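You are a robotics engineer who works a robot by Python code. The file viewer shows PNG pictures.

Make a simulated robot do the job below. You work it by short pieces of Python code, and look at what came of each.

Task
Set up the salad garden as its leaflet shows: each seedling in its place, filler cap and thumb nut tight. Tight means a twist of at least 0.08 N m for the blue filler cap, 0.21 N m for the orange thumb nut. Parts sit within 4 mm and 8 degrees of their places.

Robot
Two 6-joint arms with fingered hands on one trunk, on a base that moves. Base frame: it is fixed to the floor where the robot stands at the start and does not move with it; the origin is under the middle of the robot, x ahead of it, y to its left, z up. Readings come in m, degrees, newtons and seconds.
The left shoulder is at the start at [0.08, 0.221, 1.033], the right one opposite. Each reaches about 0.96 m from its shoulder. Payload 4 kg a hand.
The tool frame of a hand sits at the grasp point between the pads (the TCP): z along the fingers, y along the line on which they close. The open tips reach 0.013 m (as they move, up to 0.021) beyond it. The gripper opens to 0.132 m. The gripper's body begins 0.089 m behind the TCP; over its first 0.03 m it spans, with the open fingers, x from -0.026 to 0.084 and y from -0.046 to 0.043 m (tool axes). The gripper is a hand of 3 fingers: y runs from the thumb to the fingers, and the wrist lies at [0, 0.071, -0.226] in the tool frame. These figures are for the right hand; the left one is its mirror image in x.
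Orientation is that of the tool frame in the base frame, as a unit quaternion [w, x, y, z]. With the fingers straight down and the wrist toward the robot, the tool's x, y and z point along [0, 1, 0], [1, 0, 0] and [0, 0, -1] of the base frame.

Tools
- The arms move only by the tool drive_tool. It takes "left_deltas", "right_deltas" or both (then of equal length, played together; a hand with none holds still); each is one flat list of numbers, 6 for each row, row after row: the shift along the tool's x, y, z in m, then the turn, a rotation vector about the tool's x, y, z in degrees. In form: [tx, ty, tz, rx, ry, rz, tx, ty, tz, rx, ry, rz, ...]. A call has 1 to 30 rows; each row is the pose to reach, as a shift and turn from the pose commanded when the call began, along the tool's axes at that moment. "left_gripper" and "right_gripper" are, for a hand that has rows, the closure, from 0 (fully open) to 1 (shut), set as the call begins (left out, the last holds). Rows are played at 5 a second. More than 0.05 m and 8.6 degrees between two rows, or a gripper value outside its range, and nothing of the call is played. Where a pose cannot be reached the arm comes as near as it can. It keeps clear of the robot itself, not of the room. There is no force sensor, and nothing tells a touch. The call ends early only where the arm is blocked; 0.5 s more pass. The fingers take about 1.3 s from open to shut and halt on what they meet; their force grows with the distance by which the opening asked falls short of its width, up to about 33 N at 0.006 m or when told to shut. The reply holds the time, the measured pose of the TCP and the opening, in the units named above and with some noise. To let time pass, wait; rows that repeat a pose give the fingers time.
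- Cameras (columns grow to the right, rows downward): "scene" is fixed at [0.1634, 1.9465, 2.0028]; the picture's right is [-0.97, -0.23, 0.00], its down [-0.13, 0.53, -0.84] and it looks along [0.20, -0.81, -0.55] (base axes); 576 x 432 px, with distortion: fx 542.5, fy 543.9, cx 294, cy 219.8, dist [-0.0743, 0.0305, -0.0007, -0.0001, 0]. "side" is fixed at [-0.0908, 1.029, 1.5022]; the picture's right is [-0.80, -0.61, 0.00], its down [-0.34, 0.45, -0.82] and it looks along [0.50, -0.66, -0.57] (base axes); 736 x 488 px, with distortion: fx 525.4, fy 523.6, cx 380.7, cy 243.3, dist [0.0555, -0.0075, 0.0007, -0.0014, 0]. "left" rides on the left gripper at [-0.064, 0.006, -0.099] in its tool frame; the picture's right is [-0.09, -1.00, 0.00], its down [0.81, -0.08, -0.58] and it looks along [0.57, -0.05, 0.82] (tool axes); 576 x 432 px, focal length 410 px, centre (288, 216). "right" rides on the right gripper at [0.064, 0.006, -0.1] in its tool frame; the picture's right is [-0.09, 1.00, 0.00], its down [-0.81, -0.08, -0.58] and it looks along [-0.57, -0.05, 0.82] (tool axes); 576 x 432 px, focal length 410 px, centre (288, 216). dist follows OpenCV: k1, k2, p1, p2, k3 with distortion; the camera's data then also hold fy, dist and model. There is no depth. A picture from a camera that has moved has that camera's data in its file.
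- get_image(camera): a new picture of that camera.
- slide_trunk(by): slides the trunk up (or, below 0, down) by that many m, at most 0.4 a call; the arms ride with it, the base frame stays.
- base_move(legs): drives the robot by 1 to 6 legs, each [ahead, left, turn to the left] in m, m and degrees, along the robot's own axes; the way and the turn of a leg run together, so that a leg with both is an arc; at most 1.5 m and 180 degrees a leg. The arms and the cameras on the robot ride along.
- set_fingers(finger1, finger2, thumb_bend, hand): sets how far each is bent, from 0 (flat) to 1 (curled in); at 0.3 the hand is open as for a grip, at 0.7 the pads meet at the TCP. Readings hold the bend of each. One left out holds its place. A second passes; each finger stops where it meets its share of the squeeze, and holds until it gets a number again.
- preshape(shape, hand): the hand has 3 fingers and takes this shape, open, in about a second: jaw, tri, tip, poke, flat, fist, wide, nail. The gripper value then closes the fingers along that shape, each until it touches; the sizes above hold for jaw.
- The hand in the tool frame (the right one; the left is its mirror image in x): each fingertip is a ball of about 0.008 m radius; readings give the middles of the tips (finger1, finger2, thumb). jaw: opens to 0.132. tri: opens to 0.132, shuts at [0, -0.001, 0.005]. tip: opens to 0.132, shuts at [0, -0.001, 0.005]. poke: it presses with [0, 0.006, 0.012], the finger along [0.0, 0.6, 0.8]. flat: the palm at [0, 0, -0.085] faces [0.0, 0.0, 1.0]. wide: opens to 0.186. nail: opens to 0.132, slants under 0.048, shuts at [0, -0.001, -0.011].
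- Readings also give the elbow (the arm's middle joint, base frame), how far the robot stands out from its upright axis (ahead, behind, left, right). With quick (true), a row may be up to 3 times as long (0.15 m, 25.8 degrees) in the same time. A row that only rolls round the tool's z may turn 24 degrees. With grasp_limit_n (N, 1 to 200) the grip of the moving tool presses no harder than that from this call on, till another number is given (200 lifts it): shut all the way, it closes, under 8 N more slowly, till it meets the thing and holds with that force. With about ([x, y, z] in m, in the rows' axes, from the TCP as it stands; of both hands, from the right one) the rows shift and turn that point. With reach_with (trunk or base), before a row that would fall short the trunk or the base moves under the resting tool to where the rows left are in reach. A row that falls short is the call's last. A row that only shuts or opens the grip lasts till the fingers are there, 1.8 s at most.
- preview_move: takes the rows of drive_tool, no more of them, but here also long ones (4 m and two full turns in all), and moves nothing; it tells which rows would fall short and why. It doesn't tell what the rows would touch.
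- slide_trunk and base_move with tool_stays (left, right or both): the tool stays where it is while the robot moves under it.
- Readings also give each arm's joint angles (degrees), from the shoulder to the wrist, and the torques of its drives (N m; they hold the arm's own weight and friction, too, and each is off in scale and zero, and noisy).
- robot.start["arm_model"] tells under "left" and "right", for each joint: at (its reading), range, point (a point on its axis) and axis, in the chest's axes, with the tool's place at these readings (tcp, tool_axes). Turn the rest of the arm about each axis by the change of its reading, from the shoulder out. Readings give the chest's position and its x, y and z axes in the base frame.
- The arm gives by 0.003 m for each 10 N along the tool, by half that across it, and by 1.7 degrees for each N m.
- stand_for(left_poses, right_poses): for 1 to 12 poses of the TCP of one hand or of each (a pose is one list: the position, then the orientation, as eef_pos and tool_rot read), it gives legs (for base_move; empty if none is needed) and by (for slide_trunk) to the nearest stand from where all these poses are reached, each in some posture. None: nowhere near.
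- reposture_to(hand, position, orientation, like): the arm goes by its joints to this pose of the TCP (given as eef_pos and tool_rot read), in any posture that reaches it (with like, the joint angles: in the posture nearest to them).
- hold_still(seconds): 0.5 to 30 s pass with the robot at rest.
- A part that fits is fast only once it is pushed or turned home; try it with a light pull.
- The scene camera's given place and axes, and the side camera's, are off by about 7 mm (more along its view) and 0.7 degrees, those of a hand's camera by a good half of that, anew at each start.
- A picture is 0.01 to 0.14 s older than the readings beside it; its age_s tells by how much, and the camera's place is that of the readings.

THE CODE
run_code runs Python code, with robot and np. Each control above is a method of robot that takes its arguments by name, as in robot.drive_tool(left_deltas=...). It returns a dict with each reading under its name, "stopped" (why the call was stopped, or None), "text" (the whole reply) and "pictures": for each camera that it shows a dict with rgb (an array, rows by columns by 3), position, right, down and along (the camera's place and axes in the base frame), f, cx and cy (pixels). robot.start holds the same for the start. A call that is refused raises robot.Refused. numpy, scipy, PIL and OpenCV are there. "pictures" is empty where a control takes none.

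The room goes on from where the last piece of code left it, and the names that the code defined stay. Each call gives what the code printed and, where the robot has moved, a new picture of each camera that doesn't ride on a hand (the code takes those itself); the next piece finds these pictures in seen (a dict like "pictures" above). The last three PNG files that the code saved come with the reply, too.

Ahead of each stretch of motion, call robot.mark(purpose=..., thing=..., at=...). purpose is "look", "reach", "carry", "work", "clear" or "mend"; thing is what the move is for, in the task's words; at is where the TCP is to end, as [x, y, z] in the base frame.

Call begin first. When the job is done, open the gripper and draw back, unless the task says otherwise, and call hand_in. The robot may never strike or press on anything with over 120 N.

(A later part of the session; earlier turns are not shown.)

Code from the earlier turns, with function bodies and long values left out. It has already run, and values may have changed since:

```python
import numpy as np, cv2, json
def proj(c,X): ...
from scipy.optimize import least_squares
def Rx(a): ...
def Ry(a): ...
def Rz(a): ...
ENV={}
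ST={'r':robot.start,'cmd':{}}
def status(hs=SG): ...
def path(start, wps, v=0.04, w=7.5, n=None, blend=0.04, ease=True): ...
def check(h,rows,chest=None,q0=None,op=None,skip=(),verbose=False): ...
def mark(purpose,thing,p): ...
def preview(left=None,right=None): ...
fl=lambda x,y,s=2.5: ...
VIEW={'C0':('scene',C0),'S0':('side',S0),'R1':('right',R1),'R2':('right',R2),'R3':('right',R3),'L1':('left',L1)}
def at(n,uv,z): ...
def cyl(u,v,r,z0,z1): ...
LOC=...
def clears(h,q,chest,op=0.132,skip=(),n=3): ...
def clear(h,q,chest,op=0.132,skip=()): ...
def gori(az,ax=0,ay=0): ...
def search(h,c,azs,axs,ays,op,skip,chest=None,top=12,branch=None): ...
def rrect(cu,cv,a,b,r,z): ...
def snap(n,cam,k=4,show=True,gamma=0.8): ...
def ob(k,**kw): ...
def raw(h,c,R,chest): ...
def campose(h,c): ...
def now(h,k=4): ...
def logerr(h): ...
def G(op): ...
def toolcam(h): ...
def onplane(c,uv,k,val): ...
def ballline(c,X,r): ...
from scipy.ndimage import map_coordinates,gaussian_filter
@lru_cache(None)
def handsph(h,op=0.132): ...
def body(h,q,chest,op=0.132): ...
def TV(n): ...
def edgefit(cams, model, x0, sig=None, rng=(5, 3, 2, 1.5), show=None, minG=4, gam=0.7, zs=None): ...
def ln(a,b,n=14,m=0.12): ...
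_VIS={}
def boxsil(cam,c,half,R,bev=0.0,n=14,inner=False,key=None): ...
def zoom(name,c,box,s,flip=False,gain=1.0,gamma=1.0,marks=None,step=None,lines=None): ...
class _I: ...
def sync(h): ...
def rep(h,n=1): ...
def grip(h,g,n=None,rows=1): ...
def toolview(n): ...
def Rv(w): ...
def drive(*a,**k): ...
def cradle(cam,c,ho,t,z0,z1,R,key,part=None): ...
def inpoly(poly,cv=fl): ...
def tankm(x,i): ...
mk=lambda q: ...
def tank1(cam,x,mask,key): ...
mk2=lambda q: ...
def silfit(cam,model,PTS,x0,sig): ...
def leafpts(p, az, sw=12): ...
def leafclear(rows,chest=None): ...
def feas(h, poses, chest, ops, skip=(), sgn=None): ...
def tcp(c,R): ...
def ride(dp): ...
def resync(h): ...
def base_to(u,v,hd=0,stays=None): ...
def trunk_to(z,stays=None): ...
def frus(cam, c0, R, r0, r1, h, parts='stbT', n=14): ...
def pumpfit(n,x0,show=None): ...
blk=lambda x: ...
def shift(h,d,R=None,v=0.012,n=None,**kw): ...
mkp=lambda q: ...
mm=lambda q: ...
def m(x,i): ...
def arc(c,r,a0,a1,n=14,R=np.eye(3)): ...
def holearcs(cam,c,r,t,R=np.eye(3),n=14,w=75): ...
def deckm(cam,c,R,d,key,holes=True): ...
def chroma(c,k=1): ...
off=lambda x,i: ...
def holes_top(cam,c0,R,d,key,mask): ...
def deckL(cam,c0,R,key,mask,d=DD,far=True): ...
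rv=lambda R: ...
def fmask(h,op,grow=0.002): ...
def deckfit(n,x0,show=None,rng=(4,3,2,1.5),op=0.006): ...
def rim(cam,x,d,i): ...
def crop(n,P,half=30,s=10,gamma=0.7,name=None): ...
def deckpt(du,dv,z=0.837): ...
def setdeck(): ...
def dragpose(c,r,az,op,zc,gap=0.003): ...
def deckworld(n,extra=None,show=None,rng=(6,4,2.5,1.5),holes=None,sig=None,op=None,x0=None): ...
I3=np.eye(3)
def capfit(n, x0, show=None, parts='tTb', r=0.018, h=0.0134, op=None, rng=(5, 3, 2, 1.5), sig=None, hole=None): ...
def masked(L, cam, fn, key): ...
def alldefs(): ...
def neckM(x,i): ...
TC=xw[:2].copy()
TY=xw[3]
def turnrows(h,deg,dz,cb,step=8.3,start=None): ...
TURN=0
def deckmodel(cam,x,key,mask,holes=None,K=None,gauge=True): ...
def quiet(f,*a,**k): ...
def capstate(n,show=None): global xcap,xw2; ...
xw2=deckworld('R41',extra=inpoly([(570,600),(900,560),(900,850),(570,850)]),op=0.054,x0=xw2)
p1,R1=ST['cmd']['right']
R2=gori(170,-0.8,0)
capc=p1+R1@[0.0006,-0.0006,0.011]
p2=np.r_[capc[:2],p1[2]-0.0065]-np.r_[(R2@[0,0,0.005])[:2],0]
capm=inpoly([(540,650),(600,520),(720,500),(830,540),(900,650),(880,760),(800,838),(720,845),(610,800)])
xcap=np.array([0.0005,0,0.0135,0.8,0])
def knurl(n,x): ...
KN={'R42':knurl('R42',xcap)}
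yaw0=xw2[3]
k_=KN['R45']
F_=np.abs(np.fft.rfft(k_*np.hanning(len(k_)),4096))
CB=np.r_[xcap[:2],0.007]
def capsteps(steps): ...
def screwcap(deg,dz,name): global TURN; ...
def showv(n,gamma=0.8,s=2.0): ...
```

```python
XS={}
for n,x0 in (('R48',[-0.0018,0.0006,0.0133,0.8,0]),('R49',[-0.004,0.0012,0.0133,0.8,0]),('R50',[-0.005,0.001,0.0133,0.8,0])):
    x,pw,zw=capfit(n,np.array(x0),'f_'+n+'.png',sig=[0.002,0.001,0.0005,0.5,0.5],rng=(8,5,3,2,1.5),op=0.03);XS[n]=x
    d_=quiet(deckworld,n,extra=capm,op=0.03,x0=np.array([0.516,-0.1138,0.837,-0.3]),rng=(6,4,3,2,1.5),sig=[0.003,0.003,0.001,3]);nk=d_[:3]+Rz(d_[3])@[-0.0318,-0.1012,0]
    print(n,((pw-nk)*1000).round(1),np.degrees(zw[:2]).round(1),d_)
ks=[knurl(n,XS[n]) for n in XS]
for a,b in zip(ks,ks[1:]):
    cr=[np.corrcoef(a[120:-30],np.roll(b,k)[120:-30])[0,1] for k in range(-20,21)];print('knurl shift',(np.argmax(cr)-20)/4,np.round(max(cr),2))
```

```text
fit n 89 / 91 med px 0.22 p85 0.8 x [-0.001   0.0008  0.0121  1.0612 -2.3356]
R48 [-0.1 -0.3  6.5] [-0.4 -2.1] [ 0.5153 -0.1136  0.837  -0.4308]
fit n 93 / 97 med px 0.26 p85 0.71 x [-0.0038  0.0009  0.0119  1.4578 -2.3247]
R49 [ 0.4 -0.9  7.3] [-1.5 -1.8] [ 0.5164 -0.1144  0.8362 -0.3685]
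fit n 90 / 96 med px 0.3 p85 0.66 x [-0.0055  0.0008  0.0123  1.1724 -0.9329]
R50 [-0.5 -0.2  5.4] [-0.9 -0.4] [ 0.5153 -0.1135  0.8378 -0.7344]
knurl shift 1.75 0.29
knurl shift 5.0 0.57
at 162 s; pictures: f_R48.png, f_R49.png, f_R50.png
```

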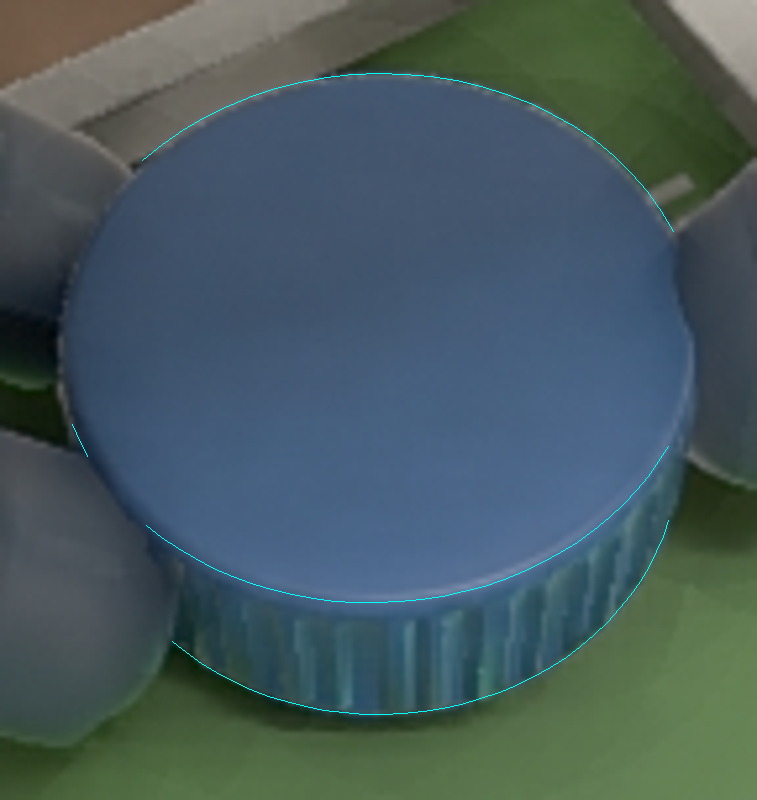

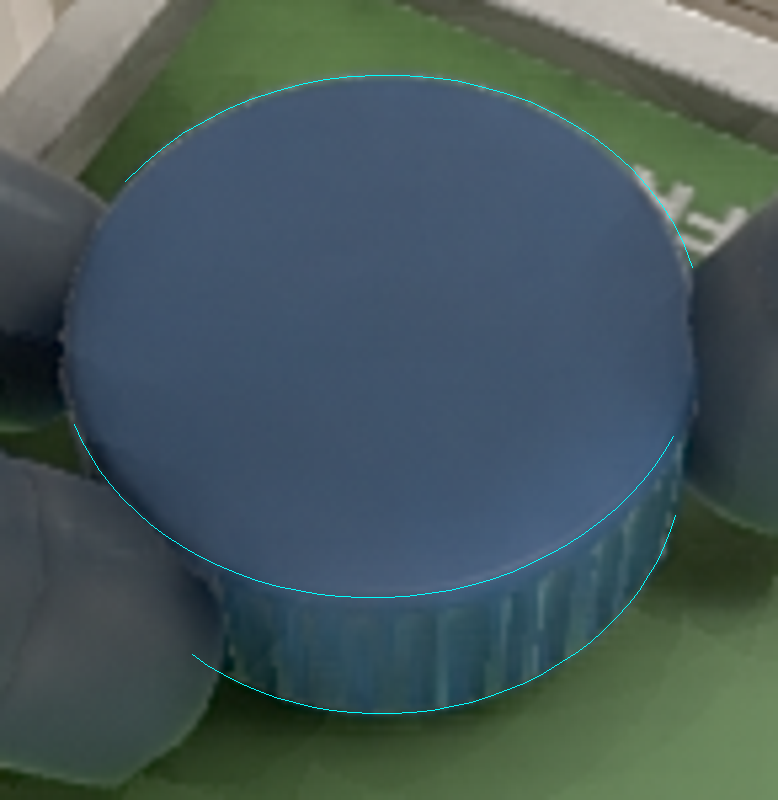

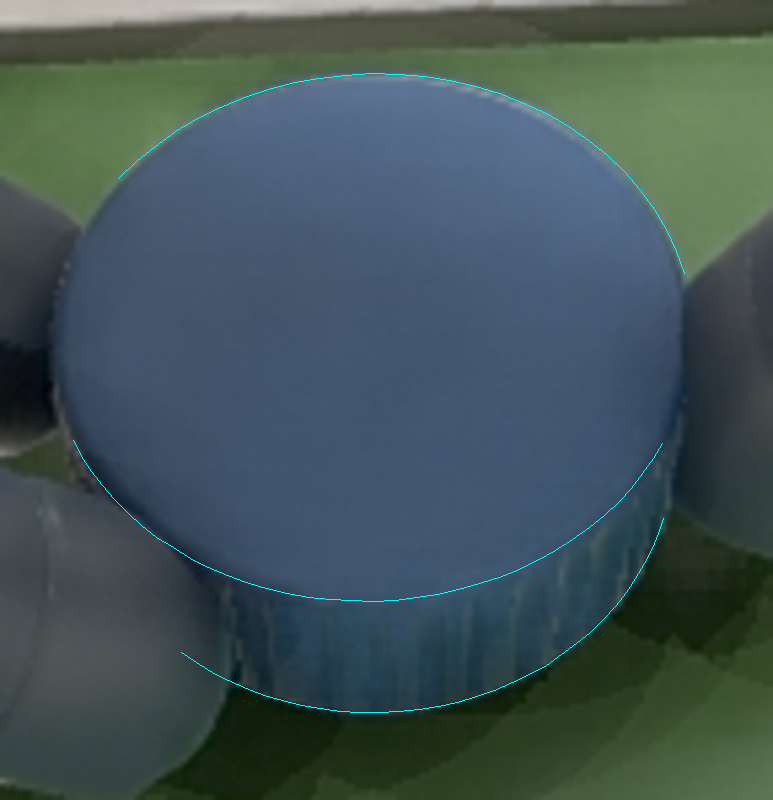

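```python
status(['right']);pa,Ra=now('right',8);snap('R50b','right',k=8,show=False)
mark('clear','blue filler cap',ST['cmd']['right'][0]+[0,0,0.03])
r=grip('right',G(0.052));status(['right']);print(r['right_joint torques']);pb,Rb=now('right',8);snap('R51','right',k=8,show=False)
print('shift in tool mm',(Ra.T@(pb-pa)*1000).round(1),'rot in tool',rv(Ra.T@Rb))
def flowrot(n1,n2,mask):
    g=[np.clip(255*(np.asarray(VIEW[n][1]['rgb']).mean(2)/255)**0.7,0,255).astype(np.uint8) for n in(n1,n2)]
    p=cv2.goodFeaturesToTrack(g[0],200,0.005,6,mask=mask);q,st,e=cv2.calcOpticalFlowPyrLK(g[0],g[1],p,None,winSize=(15,15),maxLevel=2)
    p=p[st[:,0]>0,0];q=q[st[:,0]>0,0];tc=toolcam('right')
    D=lambda a:(lambda d:d/np.linalg.norm(d,axis=1)[:,None])(np.outer((a[:,0]-288)/410.2,tc['right'])+np.outer((a[:,1]-216)/410.2,tc['down'])+tc['along'])
    s=least_squares(lambda w:((D(q)@Rv(w).T-D(p))*410/0.2).ravel(),np.zeros(3),loss='cauchy');print(len(p),'rot',s.x,'res',np.median(abs(s.fun))*0.2)
m_=np.zeros((432,576),np.uint8);m_[432-140:430,576-400:576-150]=255
flowrot('R50b','R51',m_);showv('R51')
```

```text
right p [ 0.4861 -0.2149  0.8551] err mm [-0.5  0.4  0.5] rot [-0.1  0.   0.6] open 0.0278 q [15.4, -19.2, 0.0, 91.9, 37.1, -87.2, 65.7]
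t 161.6 stopped None chest [ 0.1888 -0.001   1.5869]
opening 0.0508 tips [[0.0119, 0.0333, 0.0057], [-0.0127, 0.0321, 0.0046], [0.0004, -0.0344, 0.0042]]
right p [ 0.4856 -0.215   0.8556] err mm [-1.   0.4  1. ] rot [-0.1  0.   0.2] open 0.0508 q [15.5, -19.4, 0.0, 92.0, 37.2, -87.0, 66.0]
t 163.0 stopped None chest [ 0.1877 -0.0019  1.5866]
[-0.33, 3.4, 1.52, 7.33, -0.01, 0.29, -0.13]
shift in tool mm [-1.7  0.1  0.9] rot in tool [-0.0204 -0.0689  0.5861]
126 rot [ 0.0418 -0.1454  0.4554] res 0.3123472980816039
at 163 s; pictures: scene, side, R51.png
```

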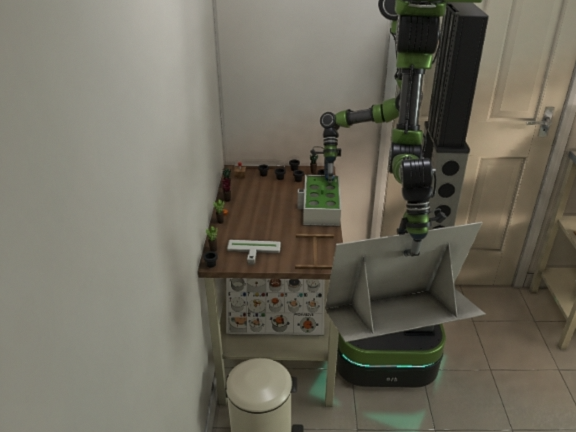

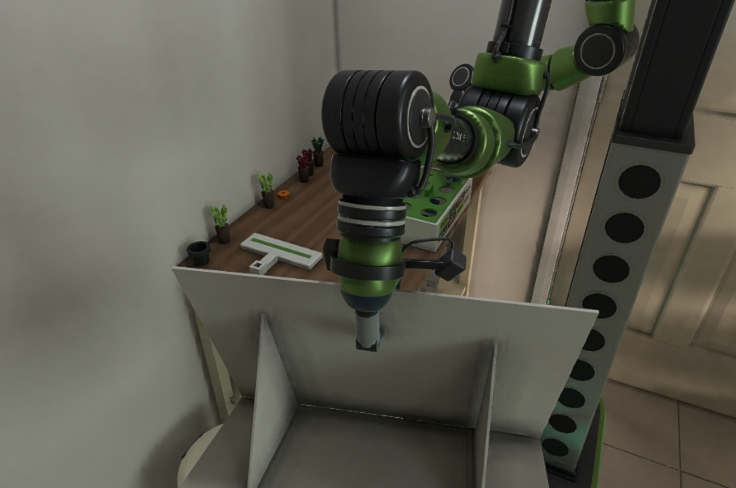

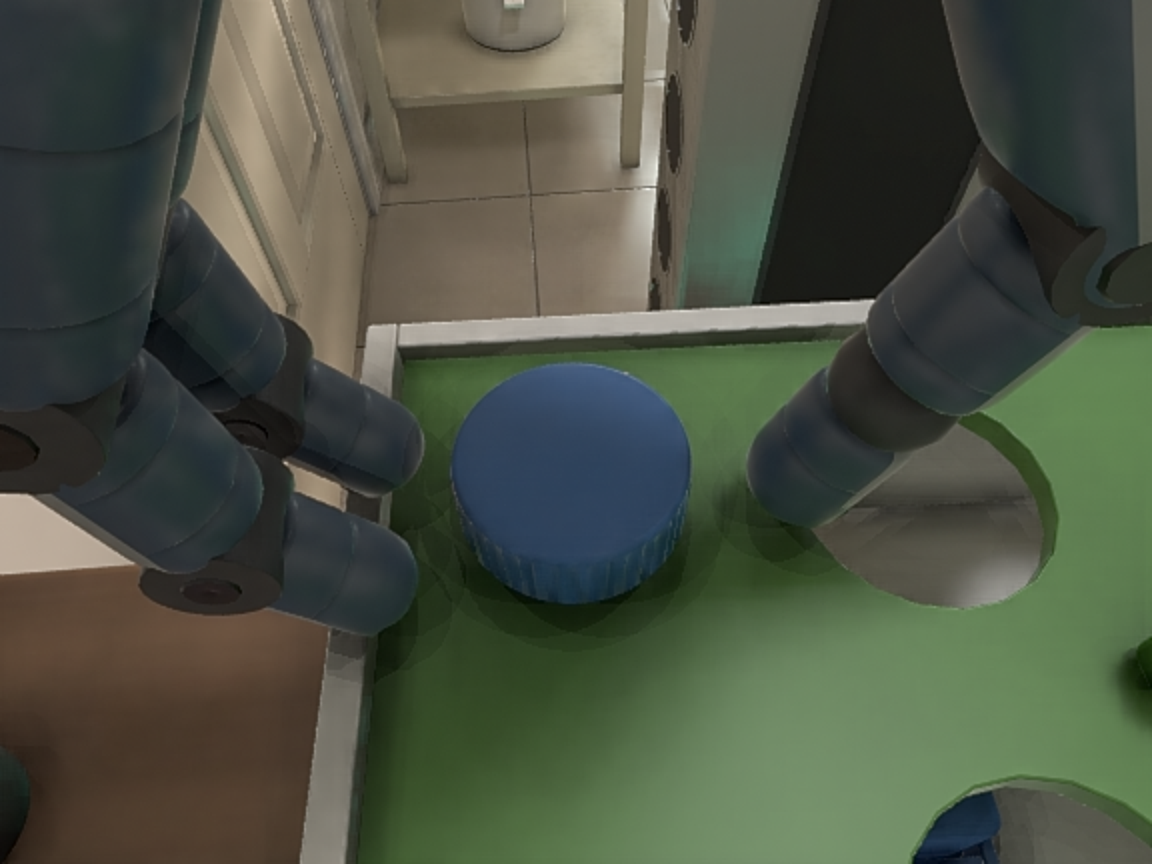

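```python
ZT=0.7605
def potM(cam,c0,R,K,key,mask=None,inner=True):
    # K: bottom r, body top r, rim r, inner r, rim height, height
    L=frus(cam,c0+R[:,2]*(K[5]-K[4]),R,K[2],K[2],K[4],'tTb',n=12)
    if inner:L.append(arc(c0+R[:,2]*K[5],K[3],0,360,28,R))
    B=frus(cam,c0,R,K[0],K[1],K[5]-K[4],'sb',n=12)
    if key+'b' not in _VIS:
        hull=cv2.convexHull(np.atleast_2d(proj(cam,np.vstack([arc(c0+R[:,2]*z,K[2]+0.001,0,360,40,R) for z in(K[5],K[5]-K[4]-0.001)]))).astype(np.float32))
        fn=lambda q:np.array([cv2.pointPolygonTest(hull,(float(a),float(b)),False)>0 for a,b in q])
    else: fn=None
    B=masked(B,cam,fn,key+'b') if fn else masked(B,cam,lambda q:np.zeros(len(q),bool),key+'b')
    L+=B
    return masked(L,cam,mask,key) if mask else L
PK=np.array([0.016,0.02,0.026,0.018,0.009,0.042])
obs=[('R47','potF'),('R35','potF'),('R46','potE'),('R34','potE'),('R46','potF')]
tvs=[TV(n) for n,k in obs];fm_=fmask('right',0.03,0.004);_VIS.clear()
x0=np.r_[PK,np.concatenate([LOC[k] for n,k in obs])]
xp=edgefit(tvs,lambda x,i:potM(tvs[i],np.r_[x[6+2*i:8+2*i],ZT],I3,x[:6],'p%d'%i,fm_),x0,rng=(6,4,3,2,1.5),minG=2,show='f1.png')
```

```text
fit n 568 / 616 med px 0.17 p85 0.36 x [ 0.0168  0.1975  0.0259  0.0184  0.0099  0.0417  0.5074 -0.36    0.5056 -0.3587  0.6194 -0.3487  0.6214 -0.3499  0.5069 -0.3597]
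at 163 s; pictures: f1.png
```

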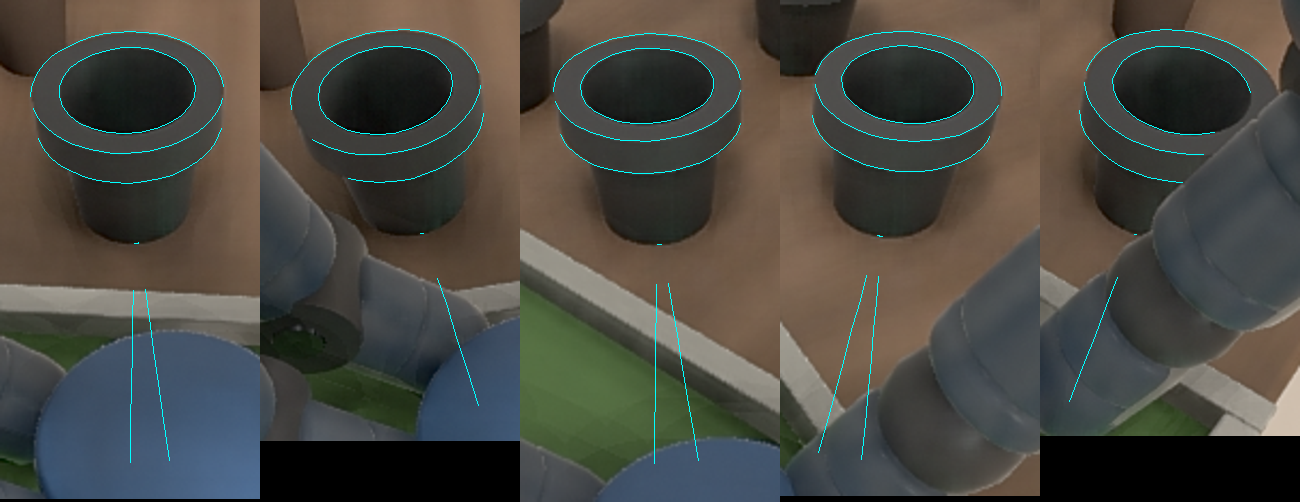

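```python
x0=xp.copy();x0[1]=0.0198;_VIS.clear()
xp=edgefit(tvs,lambda x,i:potM(tvs[i],np.r_[x[6+2*i:8+2*i],ZT],I3,x[:6],'p%d'%i,fm_),x0,rng=(2.5,2,1.5),minG=2,show='f1.png',sig=[0.001]*6+[0.01]*10)
PK=xp[:6].copy()
def potfit(n,k,x0=None,mask=None,show=None,rng=(6,4,3,2,1.5),op=None):
    _VIS.clear();tv=TV(n);h=VIEW[n][0];fm=fmask(h,op if op is not None else ST['r'][h+'_opening'],0.003)
    m=fm if mask is None else (lambda q:fm(q)|mask(q))
    return edgefit([tv],lambda x,i:potM(tv,np.r_[x[:2],ZT],I3,PK,'pf',m),LOC[k] if x0 is None else x0,rng=rng,minG=2,show=show)
for n,k in (('R34','potB'),('R45','potB'),('R46','potB'),('R46','potD')):print(n,k,potfit(n,k,op=0.03))
t47=TV('R47')
print(edgefit([t47],lambda x,i:frus(t47,np.array([x[0],x[1],ZT]),I3,0.0123,0.0167,0.0452,'sT'),LOC['kale2'],minG=2))
t46=TV('R46')
print(edgefit([t46],lambda x,i:frus(t46,np.array([x[0],x[1],ZT]),I3,0.0123,0.0167,0.0452,'sT'),LOC['kale2'],minG=2))
for px in ((888,57),(606,50),(360,45),(914,430)):print(px,at('R47',fl(*px),ZT).round(4))
```

```text
fit n 622 / 628 med px 0.19 p85 0.41 x [ 0.0168  0.0193  0.0259  0.0183  0.0099  0.0418  0.5074 -0.3599  0.5056 -0.3585  0.6192 -0.3486  0.6213 -0.3498  0.5068 -0.3596]
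fit n 75 / 140 med px 0.2 p85 0.4 x [ 0.7075 -0.3661]
R34 potB [ 0.7075 -0.3661]
fit n 73 / 140 med px 0.24 p85 0.48 x [ 0.7061 -0.363 ]
R45 potB [ 0.7061 -0.363 ]
fit n 83 / 140 med px 0.19 p85 0.41 x [ 0.7046 -0.3646]
R46 potB [ 0.7046 -0.3646]
fit n 37 / 140 med px 0.19 p85 0.31 x [ 0.641  -0.4545]
R46 potD [ 0.641  -0.4545]
fit n 54 / 56 med px 0.16 p85 0.4 x [ 0.5511 -0.4327]
[ 0.5511 -0.4327]
fit n 55 / 56 med px 0.2 p85 0.44 x [ 0.5505 -0.4323]
[ 0.5505 -0.4323]
(888, 57) [ 0.448  -0.4975  0.7605]
(606, 50) [ 0.5475 -0.497   0.7605]
(360, 45) [ 0.6365 -0.4959  0.7605]
(914, 430) [ 0.4445 -0.3259  0.7605]
at 163 s; pictures: f1.png
```

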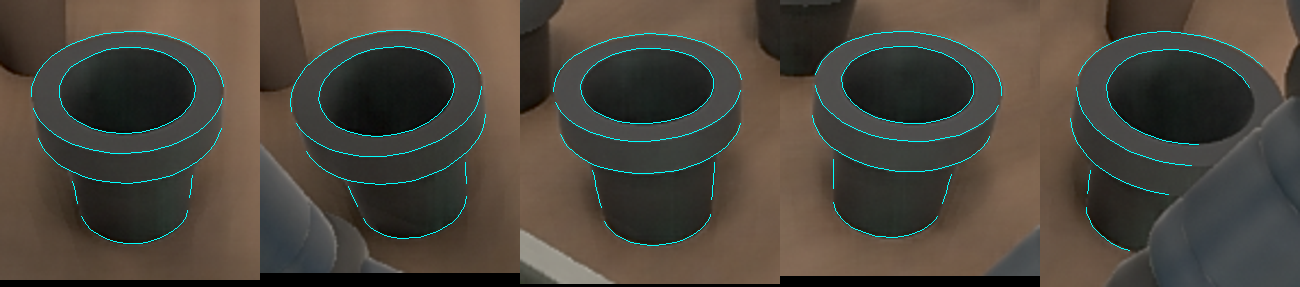

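```python
def settank(c,yaw,top=0.8415):
    R=Rz(yaw);c=np.array([c[0]+0.0007,c[1]-0.0004,(ZT+top)/2]);hz=(top-ZT)/2
    ENV['tankF']=(c+R@[-0.072,0,0],np.array([0.003,0.14,hz]),R);ENV['tankB']=(c+R@[0.072,0,0],np.array([0.003,0.14,hz]),R)
    ENV['tankL']=(c+R@[0,0.137,0],np.array([0.075,0.003,hz]),R);ENV['tankR']=(c+R@[0,-0.137,0],np.array([0.075,0.003,hz]),R)
    ENV['sock']=(c+R@[0.088,0,0],np.array([0.014,0.014,hz]),R)
def setdeck():
    settank(TC,TY)
    ENV['deck']=(deckpt(0,0,0.835),np.array([0.068,0.1335,0.002]),Rz(TY))
    ENV['handle']=(deckpt(0,0,0.847),np.array([0.005,0.0195,0.01]),Rz(TY))
    n=deckpt(-0.0318,-0.1012);ENV['neck']=cyl(n[0],n[1],0.018,0.837,0.856)
def addpot(k,u,v,z0=ZT): ENV[k]=cyl(u,v,0.026,z0+0.032,z0+0.042);ENV[k+'_b']=cyl(u,v,0.0185,z0,z0+0.032)
def addseed(k,u,v,z0=ZT): ENV[k]=cyl(u,v,0.016,z0,z0+0.045);ENV[k+'_lv']=cyl(u,v,0.020 if k[:3]=='red' else 0.022,z0+0.052,z0+(0.086 if k[:3]=='red' else 0.096))
TC=np.array([0.5168,-0.1135]);TY=-0.2;setdeck()
LOC.update(potF=(0.507,-0.359),potE=(0.620,-0.349),potB=(0.706,-0.3645),potD=(0.641,-0.4545),kale2=(0.551,-0.4325),rom2=(0.9337,0.013))
for k,(u,v) in LOC.items(): (addpot if k[:3]=='pot' else addseed)(k,u,v)
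print(ENV['rwall'],ENV['table'])
p0,R0=ST['cmd']['right']
R1=Ry(-2.5)@gori(-88);p1=p0+[-0.002,0,0.008]
rowsA=[(p1,R1)]+[(p1,R1@Rz(-a)) for a in np.cumsum([14]+[23.6]*6)]
Rg=gori(140);ph=np.array([0.885,-0.385,0.88]);dz=1.5866-1.41
rowsB=path(rowsA[-1],[(p1+[0.04,-0.015,0.06],gori(83)),(ph+[0,0,dz],Rg)],v=0.047,w=8.3,ease=False)
rows=rowsA+rowsB
check('right',rows,op=0.052,skip=('neck',));print(preview(None,rows))
```

```text
(array([ 0.685, -0.595,  1.5  ]), array([0.515, 0.105, 1.5  ]), array([[1., 0., 0.],
       [0., 1., 0.],
       [0., 0., 1.]])) (array([ 0.707, -0.077,  0.746]), array([0.267, 0.413, 0.016]), array([[1., 0., 0.],
       [0., 1., 0.],
       [0., 0., 1.]]))
right rows 19 clear (0.007, 'tankF', 'finger', 4) joint margin 1.9 max step 18.2 end q [  12.   32.    0.   63.  -21.  -60. -147.]
[]
at 163 s; pictures: scene, side
```

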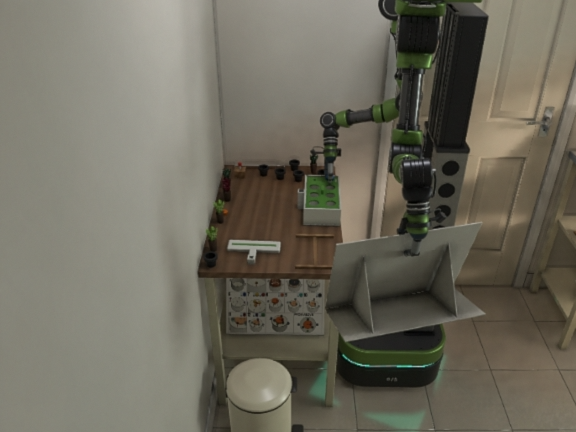

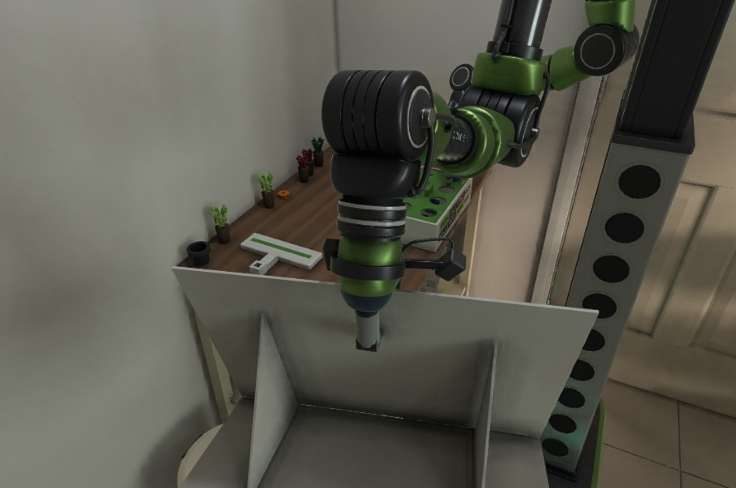

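```python
mark('reach','level gauge',(0.895,-0.385,0.826))
r=drive(right=rows);r=trunk_to(1.41);status()
c=snap('R52','right')
```

```text
trunk 1.4086 None
left p [0.3056 0.6476 0.9315] err mm [ 0.1 -0.9 -0.1] rot [-0.  0. -0.] open 0.0 q [84.2, 10.1, 0.0, 107.0, -8.0, -94.0, -162.4]
right p [ 0.8885 -0.3872  0.8787] err mm [ 0.   0.2 -0.6] rot [ 0. -0.  0.] open 0.052 q [12.4, 32.1, 0.0, 63.4, -20.3, -60.5, -147.2]
t 170.0 stopped None chest [ 0.1894 -0.0031  1.4086]
at 170 s; pictures: scene, side, R52.png
```

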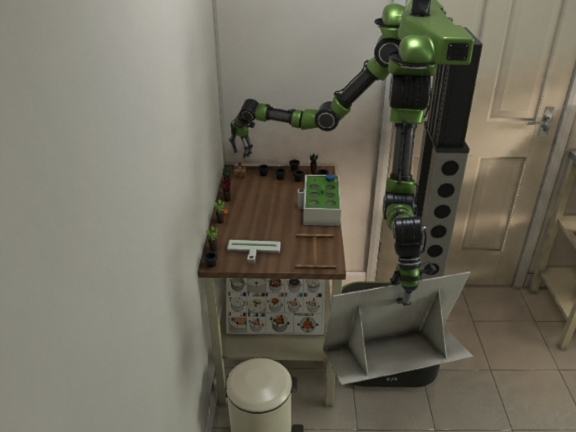

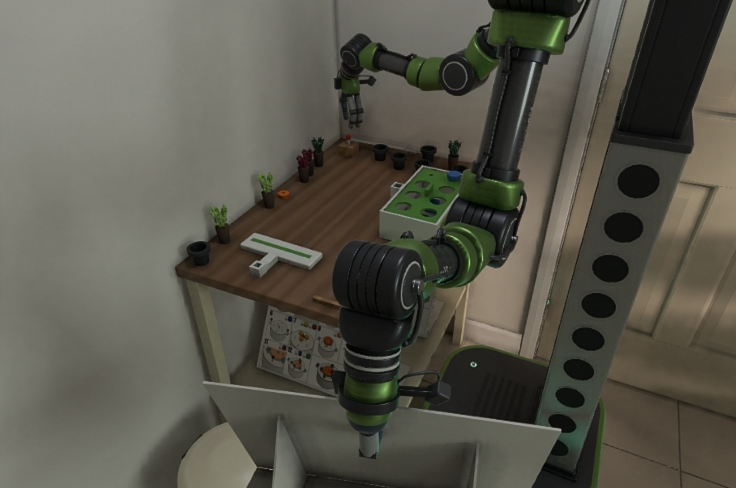

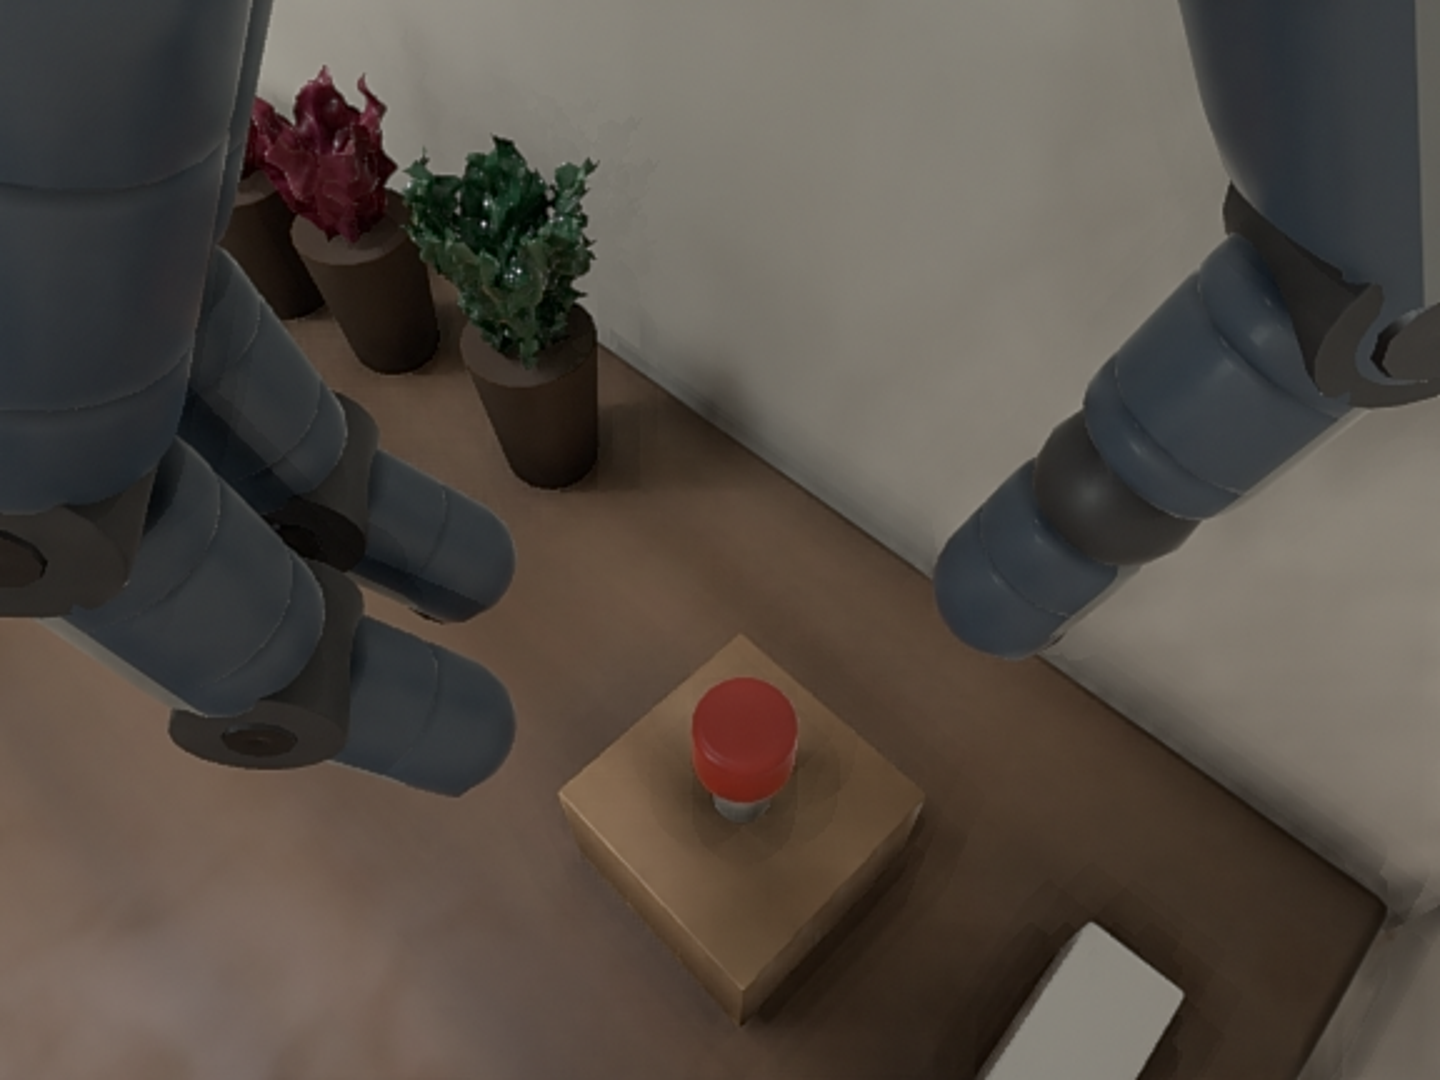

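```python
tv=TV('R52');GP=np.array([0.895,-0.385,0.82])
cands=[]
for n,(cam,c) in VIEW.items():
    t_=TV(n);d=GP-t_['position']
    if d@t_['along']>0.1:
        uv=proj(t_,GP)
        if 8<uv[0]<c['rgb'].shape[1]-8 and 8<uv[1]<c['rgb'].shape[0]-8:
            px=c['rgb'][int(uv[1])-2:int(uv[1])+3,int(uv[0])-2:int(uv[0])+3].mean((0,1))
            if px[0]>1.8*px[1]:cands.append(n);print(n,uv.round(),np.linalg.norm(d).round(2),px.round())
print(at('R52',fl(745,722),0.8285))
def headM(cam,x,parts): return frus(cam,np.array([x[0],x[1],x[2]-x[4]]),I3,x[3],x[3],x[4],parts,n=10)
for zt in (0.824,0.8285):
    g0=at('R52',fl(745,722),zt)
    print(edgefit([tv],lambda x,i:headM(tv,np.r_[x[:2],zt,x[2:]],'stb'),[g0[0],g0[1],0.009,0.016],rng=(3,2,1.5),show='f1.png'))
for k in ('kale1','red2'):
    print(k,edgefit([tv],lambda x,i:frus(tv,np.array([x[0],x[1],ZT]),I3,0.0123,0.0167,0.0452,'sTb'),LOC[k],minG=2))
for px in ((600,343),(930,575),(1385,905),(1300,1070)):print(px,at('R52',fl(*px),ZT).round(4))
for px in ((1092,922),(1184,993),(985,1079)):print('mast',px,at('R52',fl(*px),ZT+0.019).round(4))
for px in ((740,632),(924,795),(743,990),(560,795)):print('holder',px,at('R52',fl(*px),0.794).round(4))
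print(at('R52',fl(742,1024),ZT))
```

```text
R3 [161. 209.] 0.49 [112.  31.  22.]
L2 [370. 327.] 0.47 [102.  30.  23.]
S8 [348. 137.] 1.74 [79. 33. 26.]
S9 [348. 137.] 1.74 [82. 35. 28.]
S23 [348. 137.] 1.74 [81. 34. 27.]
R52 [279. 132.] 0.18 [91. 27. 21.]
[ 0.896  -0.3845  0.8285]
fit n 60 / 60 med px 0.22 p85 0.62 x [ 0.8972 -0.3833  0.0088  0.0128]
[ 0.8972 -0.3833  0.0088  0.0128]
fit n 60 / 60 med px 0.22 p85 0.65 x [ 0.8956 -0.3847  0.0085  0.0124]
[ 0.8956 -0.3847  0.0085  0.0124]
fit n 83 / 84 med px 0.18 p85 0.47 x [ 0.9417 -0.2689]
kale1 [ 0.9417 -0.2689]
fit n 80 / 84 med px 0.27 p85 0.52 x [ 0.9369 -0.2016]
red2 [ 0.9369 -0.2016]
(600, 343) [ 0.9806 -0.2451  0.7605]
(930, 575) [ 0.9832 -0.3696  0.7605]
(1385, 905) [ 0.9836 -0.4898  0.7605]
(1300, 1070) [ 0.9416 -0.4915  0.7605]
mast (1092, 922) [ 0.9293 -0.4459  0.7795]
mast (1184, 993) [ 0.9302 -0.4651  0.7795]
mast (985, 1079) [ 0.8929 -0.4471  0.7795]
holder (740, 632) [ 0.9224 -0.3589  0.794 ]
holder (924, 795) [ 0.9209 -0.409   0.794 ]
holder (743, 990) [ 0.8714 -0.4081  0.794 ]
holder (560, 795) [ 0.8723 -0.3589  0.794 ]
[ 0.872  -0.4081  0.7605]
at 170 s; pictures: f1.png
```

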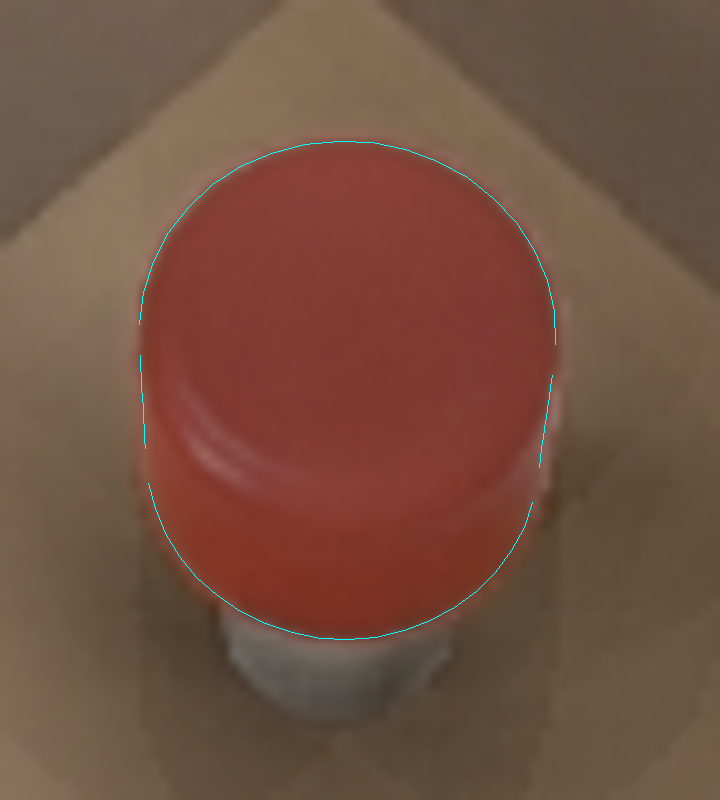

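```python
for n in ('R3','L2'):
    t_=TV(n);x_=edgefit([t_],lambda x,i:headM(t_,np.r_[x[:3],0.009,x[3]],'stb'),[0.8965,-0.384,0.828,0.015],rng=(3,2,1.5),sig=[0.0007,0.0007,1,1]);
    uv=proj(t_,np.array([0.8965,-0.384,0.805]));zoom(n+'g.png',VIEW[n][1],(uv[0]-35,uv[1]-35,uv[0]+35,uv[1]+35),11,flip=True,gamma=0.7,lines=[np.atleast_2d(proj(t_,l)) for l in headM(t_,np.r_[x_[:3],0.009,x_[3]],'stb')])
```

```text
fit n 60 / 60 med px 0.3 p85 0.52 x [ 0.8967 -0.3857  0.8265  0.0118]
fit n 60 / 60 med px 0.29 p85 0.65 x [ 0.8944 -0.3842  0.8285  0.0115]
at 170 s; pictures: R3g.png, L2g.png
```

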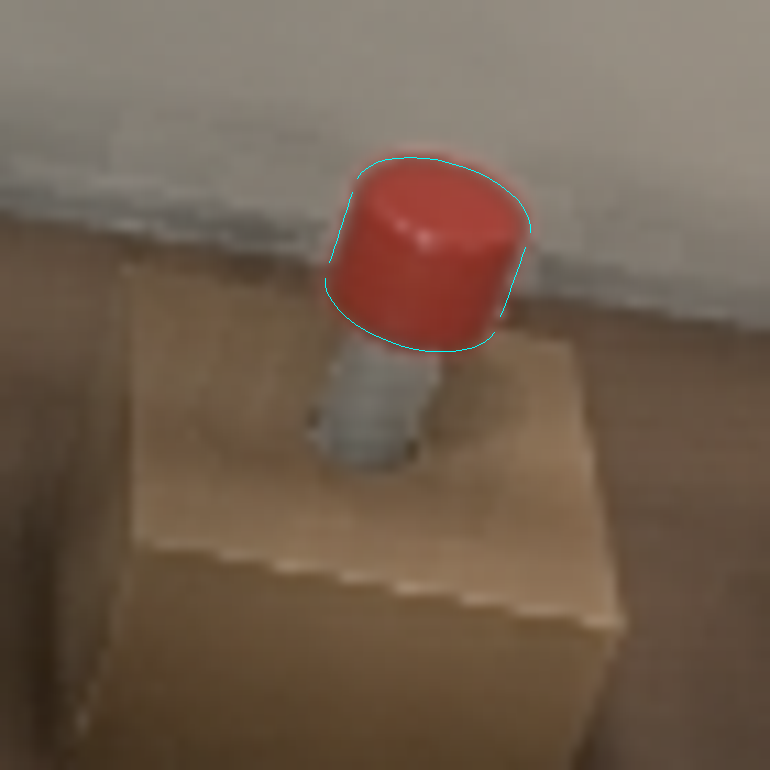

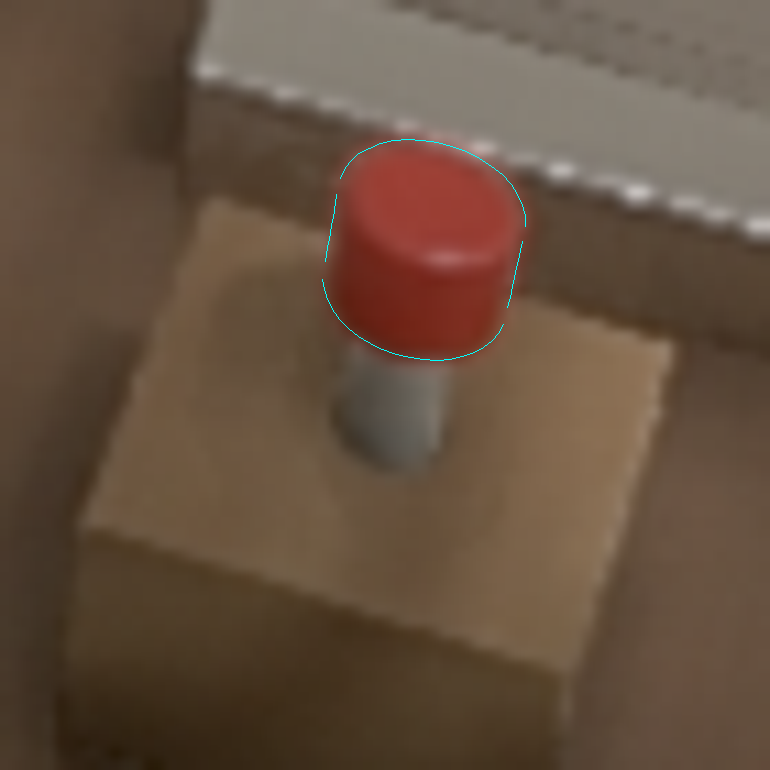

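```python
LOC.update(kale1=(0.9415,-0.269),red2=(0.9367,-0.202));addseed('kale1',*LOC['kale1']);addseed('red2',*LOC['red2'])
ENV['cmd_dummy']=None;ENV.pop('cmd_dummy')
ST['cmd']['right']=(campose('right',VIEW['R52'][1])[0],ST['cmd']['right'][1])
Rg=gori(140);pg=np.array([0.8963,-0.3841,0.8213])-Rg@[0,0.0015,0.0047]
rows=path(ST['cmd']['right'],[(pg+[0,0,0.022],Rg),(pg,Rg)],v=0.016,blend=0.01)
check('right',rows,op=0.036,skip=('gauge',))
r=drive(right=rows,rg=G(0.036));status(['right'])
snap('R53','right',show=False);showv('R53')
tv=TV('R53');p,R=campose('right',VIEW['R53'][1])
x_=edgefit([tv],lambda x,i:headM(tv,np.r_[x[:3],0.0086,0.0125],'stb'),[0.8963,-0.3841,0.8268],rng=(5,3,2,1.5));print(R.T@(x_-p))
```

```text
right rows 5 clear (0.018, 'holder', 'finger', 4) joint margin 25.7 max step 3.8 end q [  12.   36.    0.   48.  -24.  -50. -141.]
right p [ 0.8974 -0.3853  0.8249] err mm [-0.1 -0.3 -1.1] rot [ 0.   0.  -0.2] open 0.0358 q [11.9, 35.3, 0.0, 48.7, -23.6, -50.0, -141.5]
t 171.6 stopped None chest [ 0.1891 -0.0031  1.4089]
fit n 60 / 60 med px 0.47 p85 1.03 x [ 0.8955 -0.3853  0.828 ]
[ 0.0014  0.0009 -0.0029]
at 172 s; pictures: scene, side, R53.png
```

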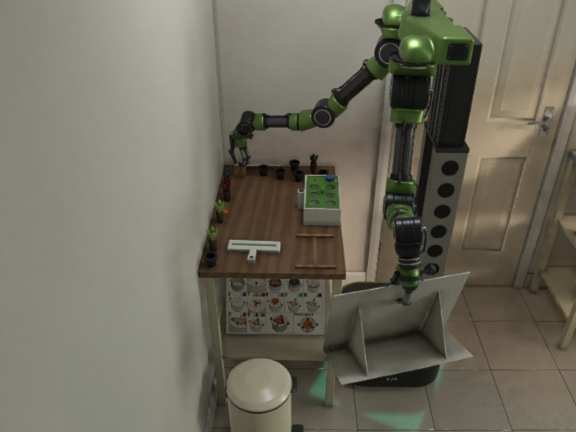

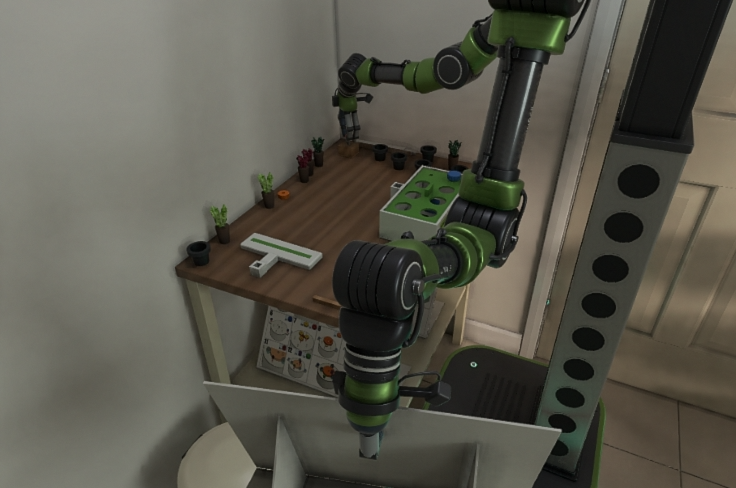

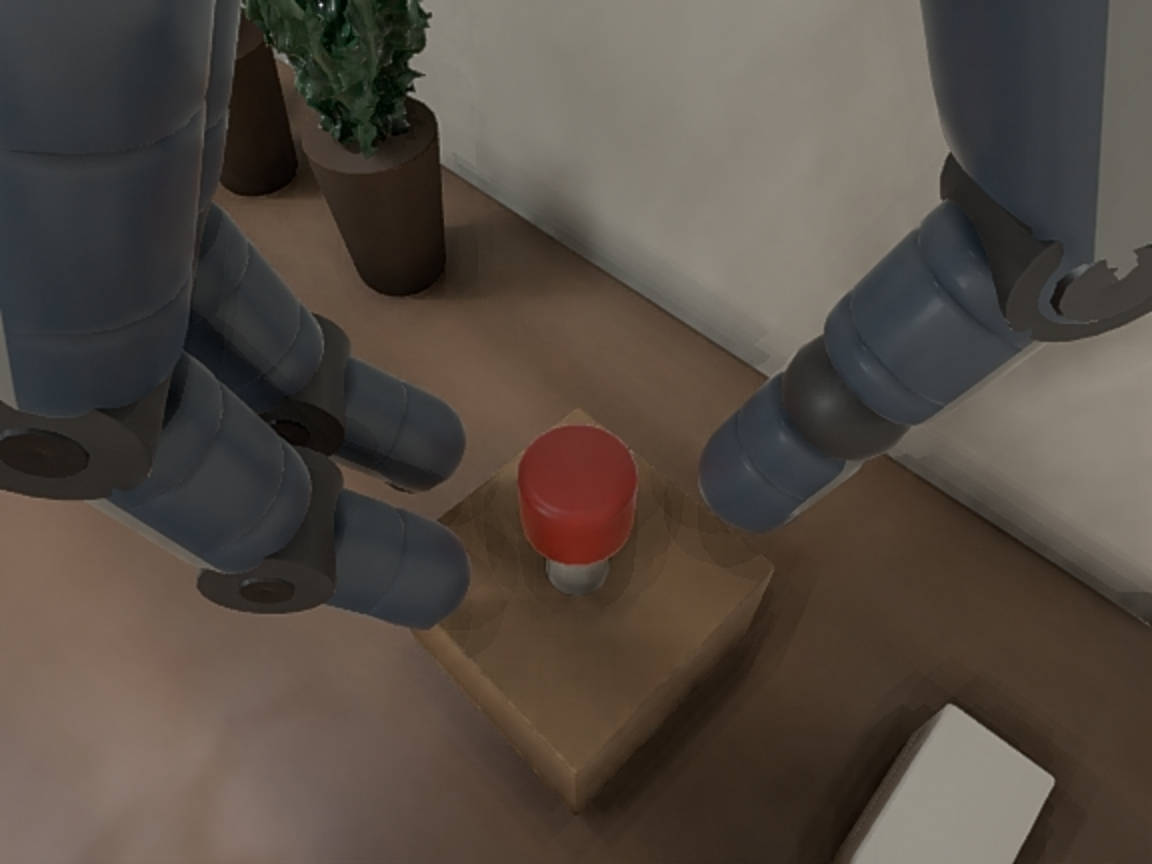

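```python
r=grip('right',1.0,8);snap('R54','right',show=False);showv('R54')
mark('carry','level gauge',deckpt(0.0342,-0.1019,0.85))
p0,R0=ST['cmd']['right']
rows=[(p0+[0,0,z],R0) for z in (0.004,0.013,0.024,0.036,0.048)]
r=drive(right=rows);status(['right']);print(r['right_fingertips'])
snap('R55','right',show=False);showv('R55')
```

```text
opening 0.0078 tips [[0.0122, 0.0119, 0.006], [-0.0114, 0.0117, 0.0052], [0.0002, -0.0126, 0.0038]]
right p [ 0.8957 -0.3842  0.8741] err mm [-1.8  0.8  0.1] rot [ 0.  -0.1 -0.2] open 0.0077 q [11.9, 33.5, 0.0, 59.9, -21.1, -58.7, -145.8]
t 175.2 stopped None chest [ 0.1891 -0.0031  1.4089]
[[0.0122, 0.0119, 0.006], [-0.0114, 0.0117, 0.0052], [0.0002, -0.0126, 0.0038]]
at 175 s; pictures: scene, side, R54.png, R55.png
```

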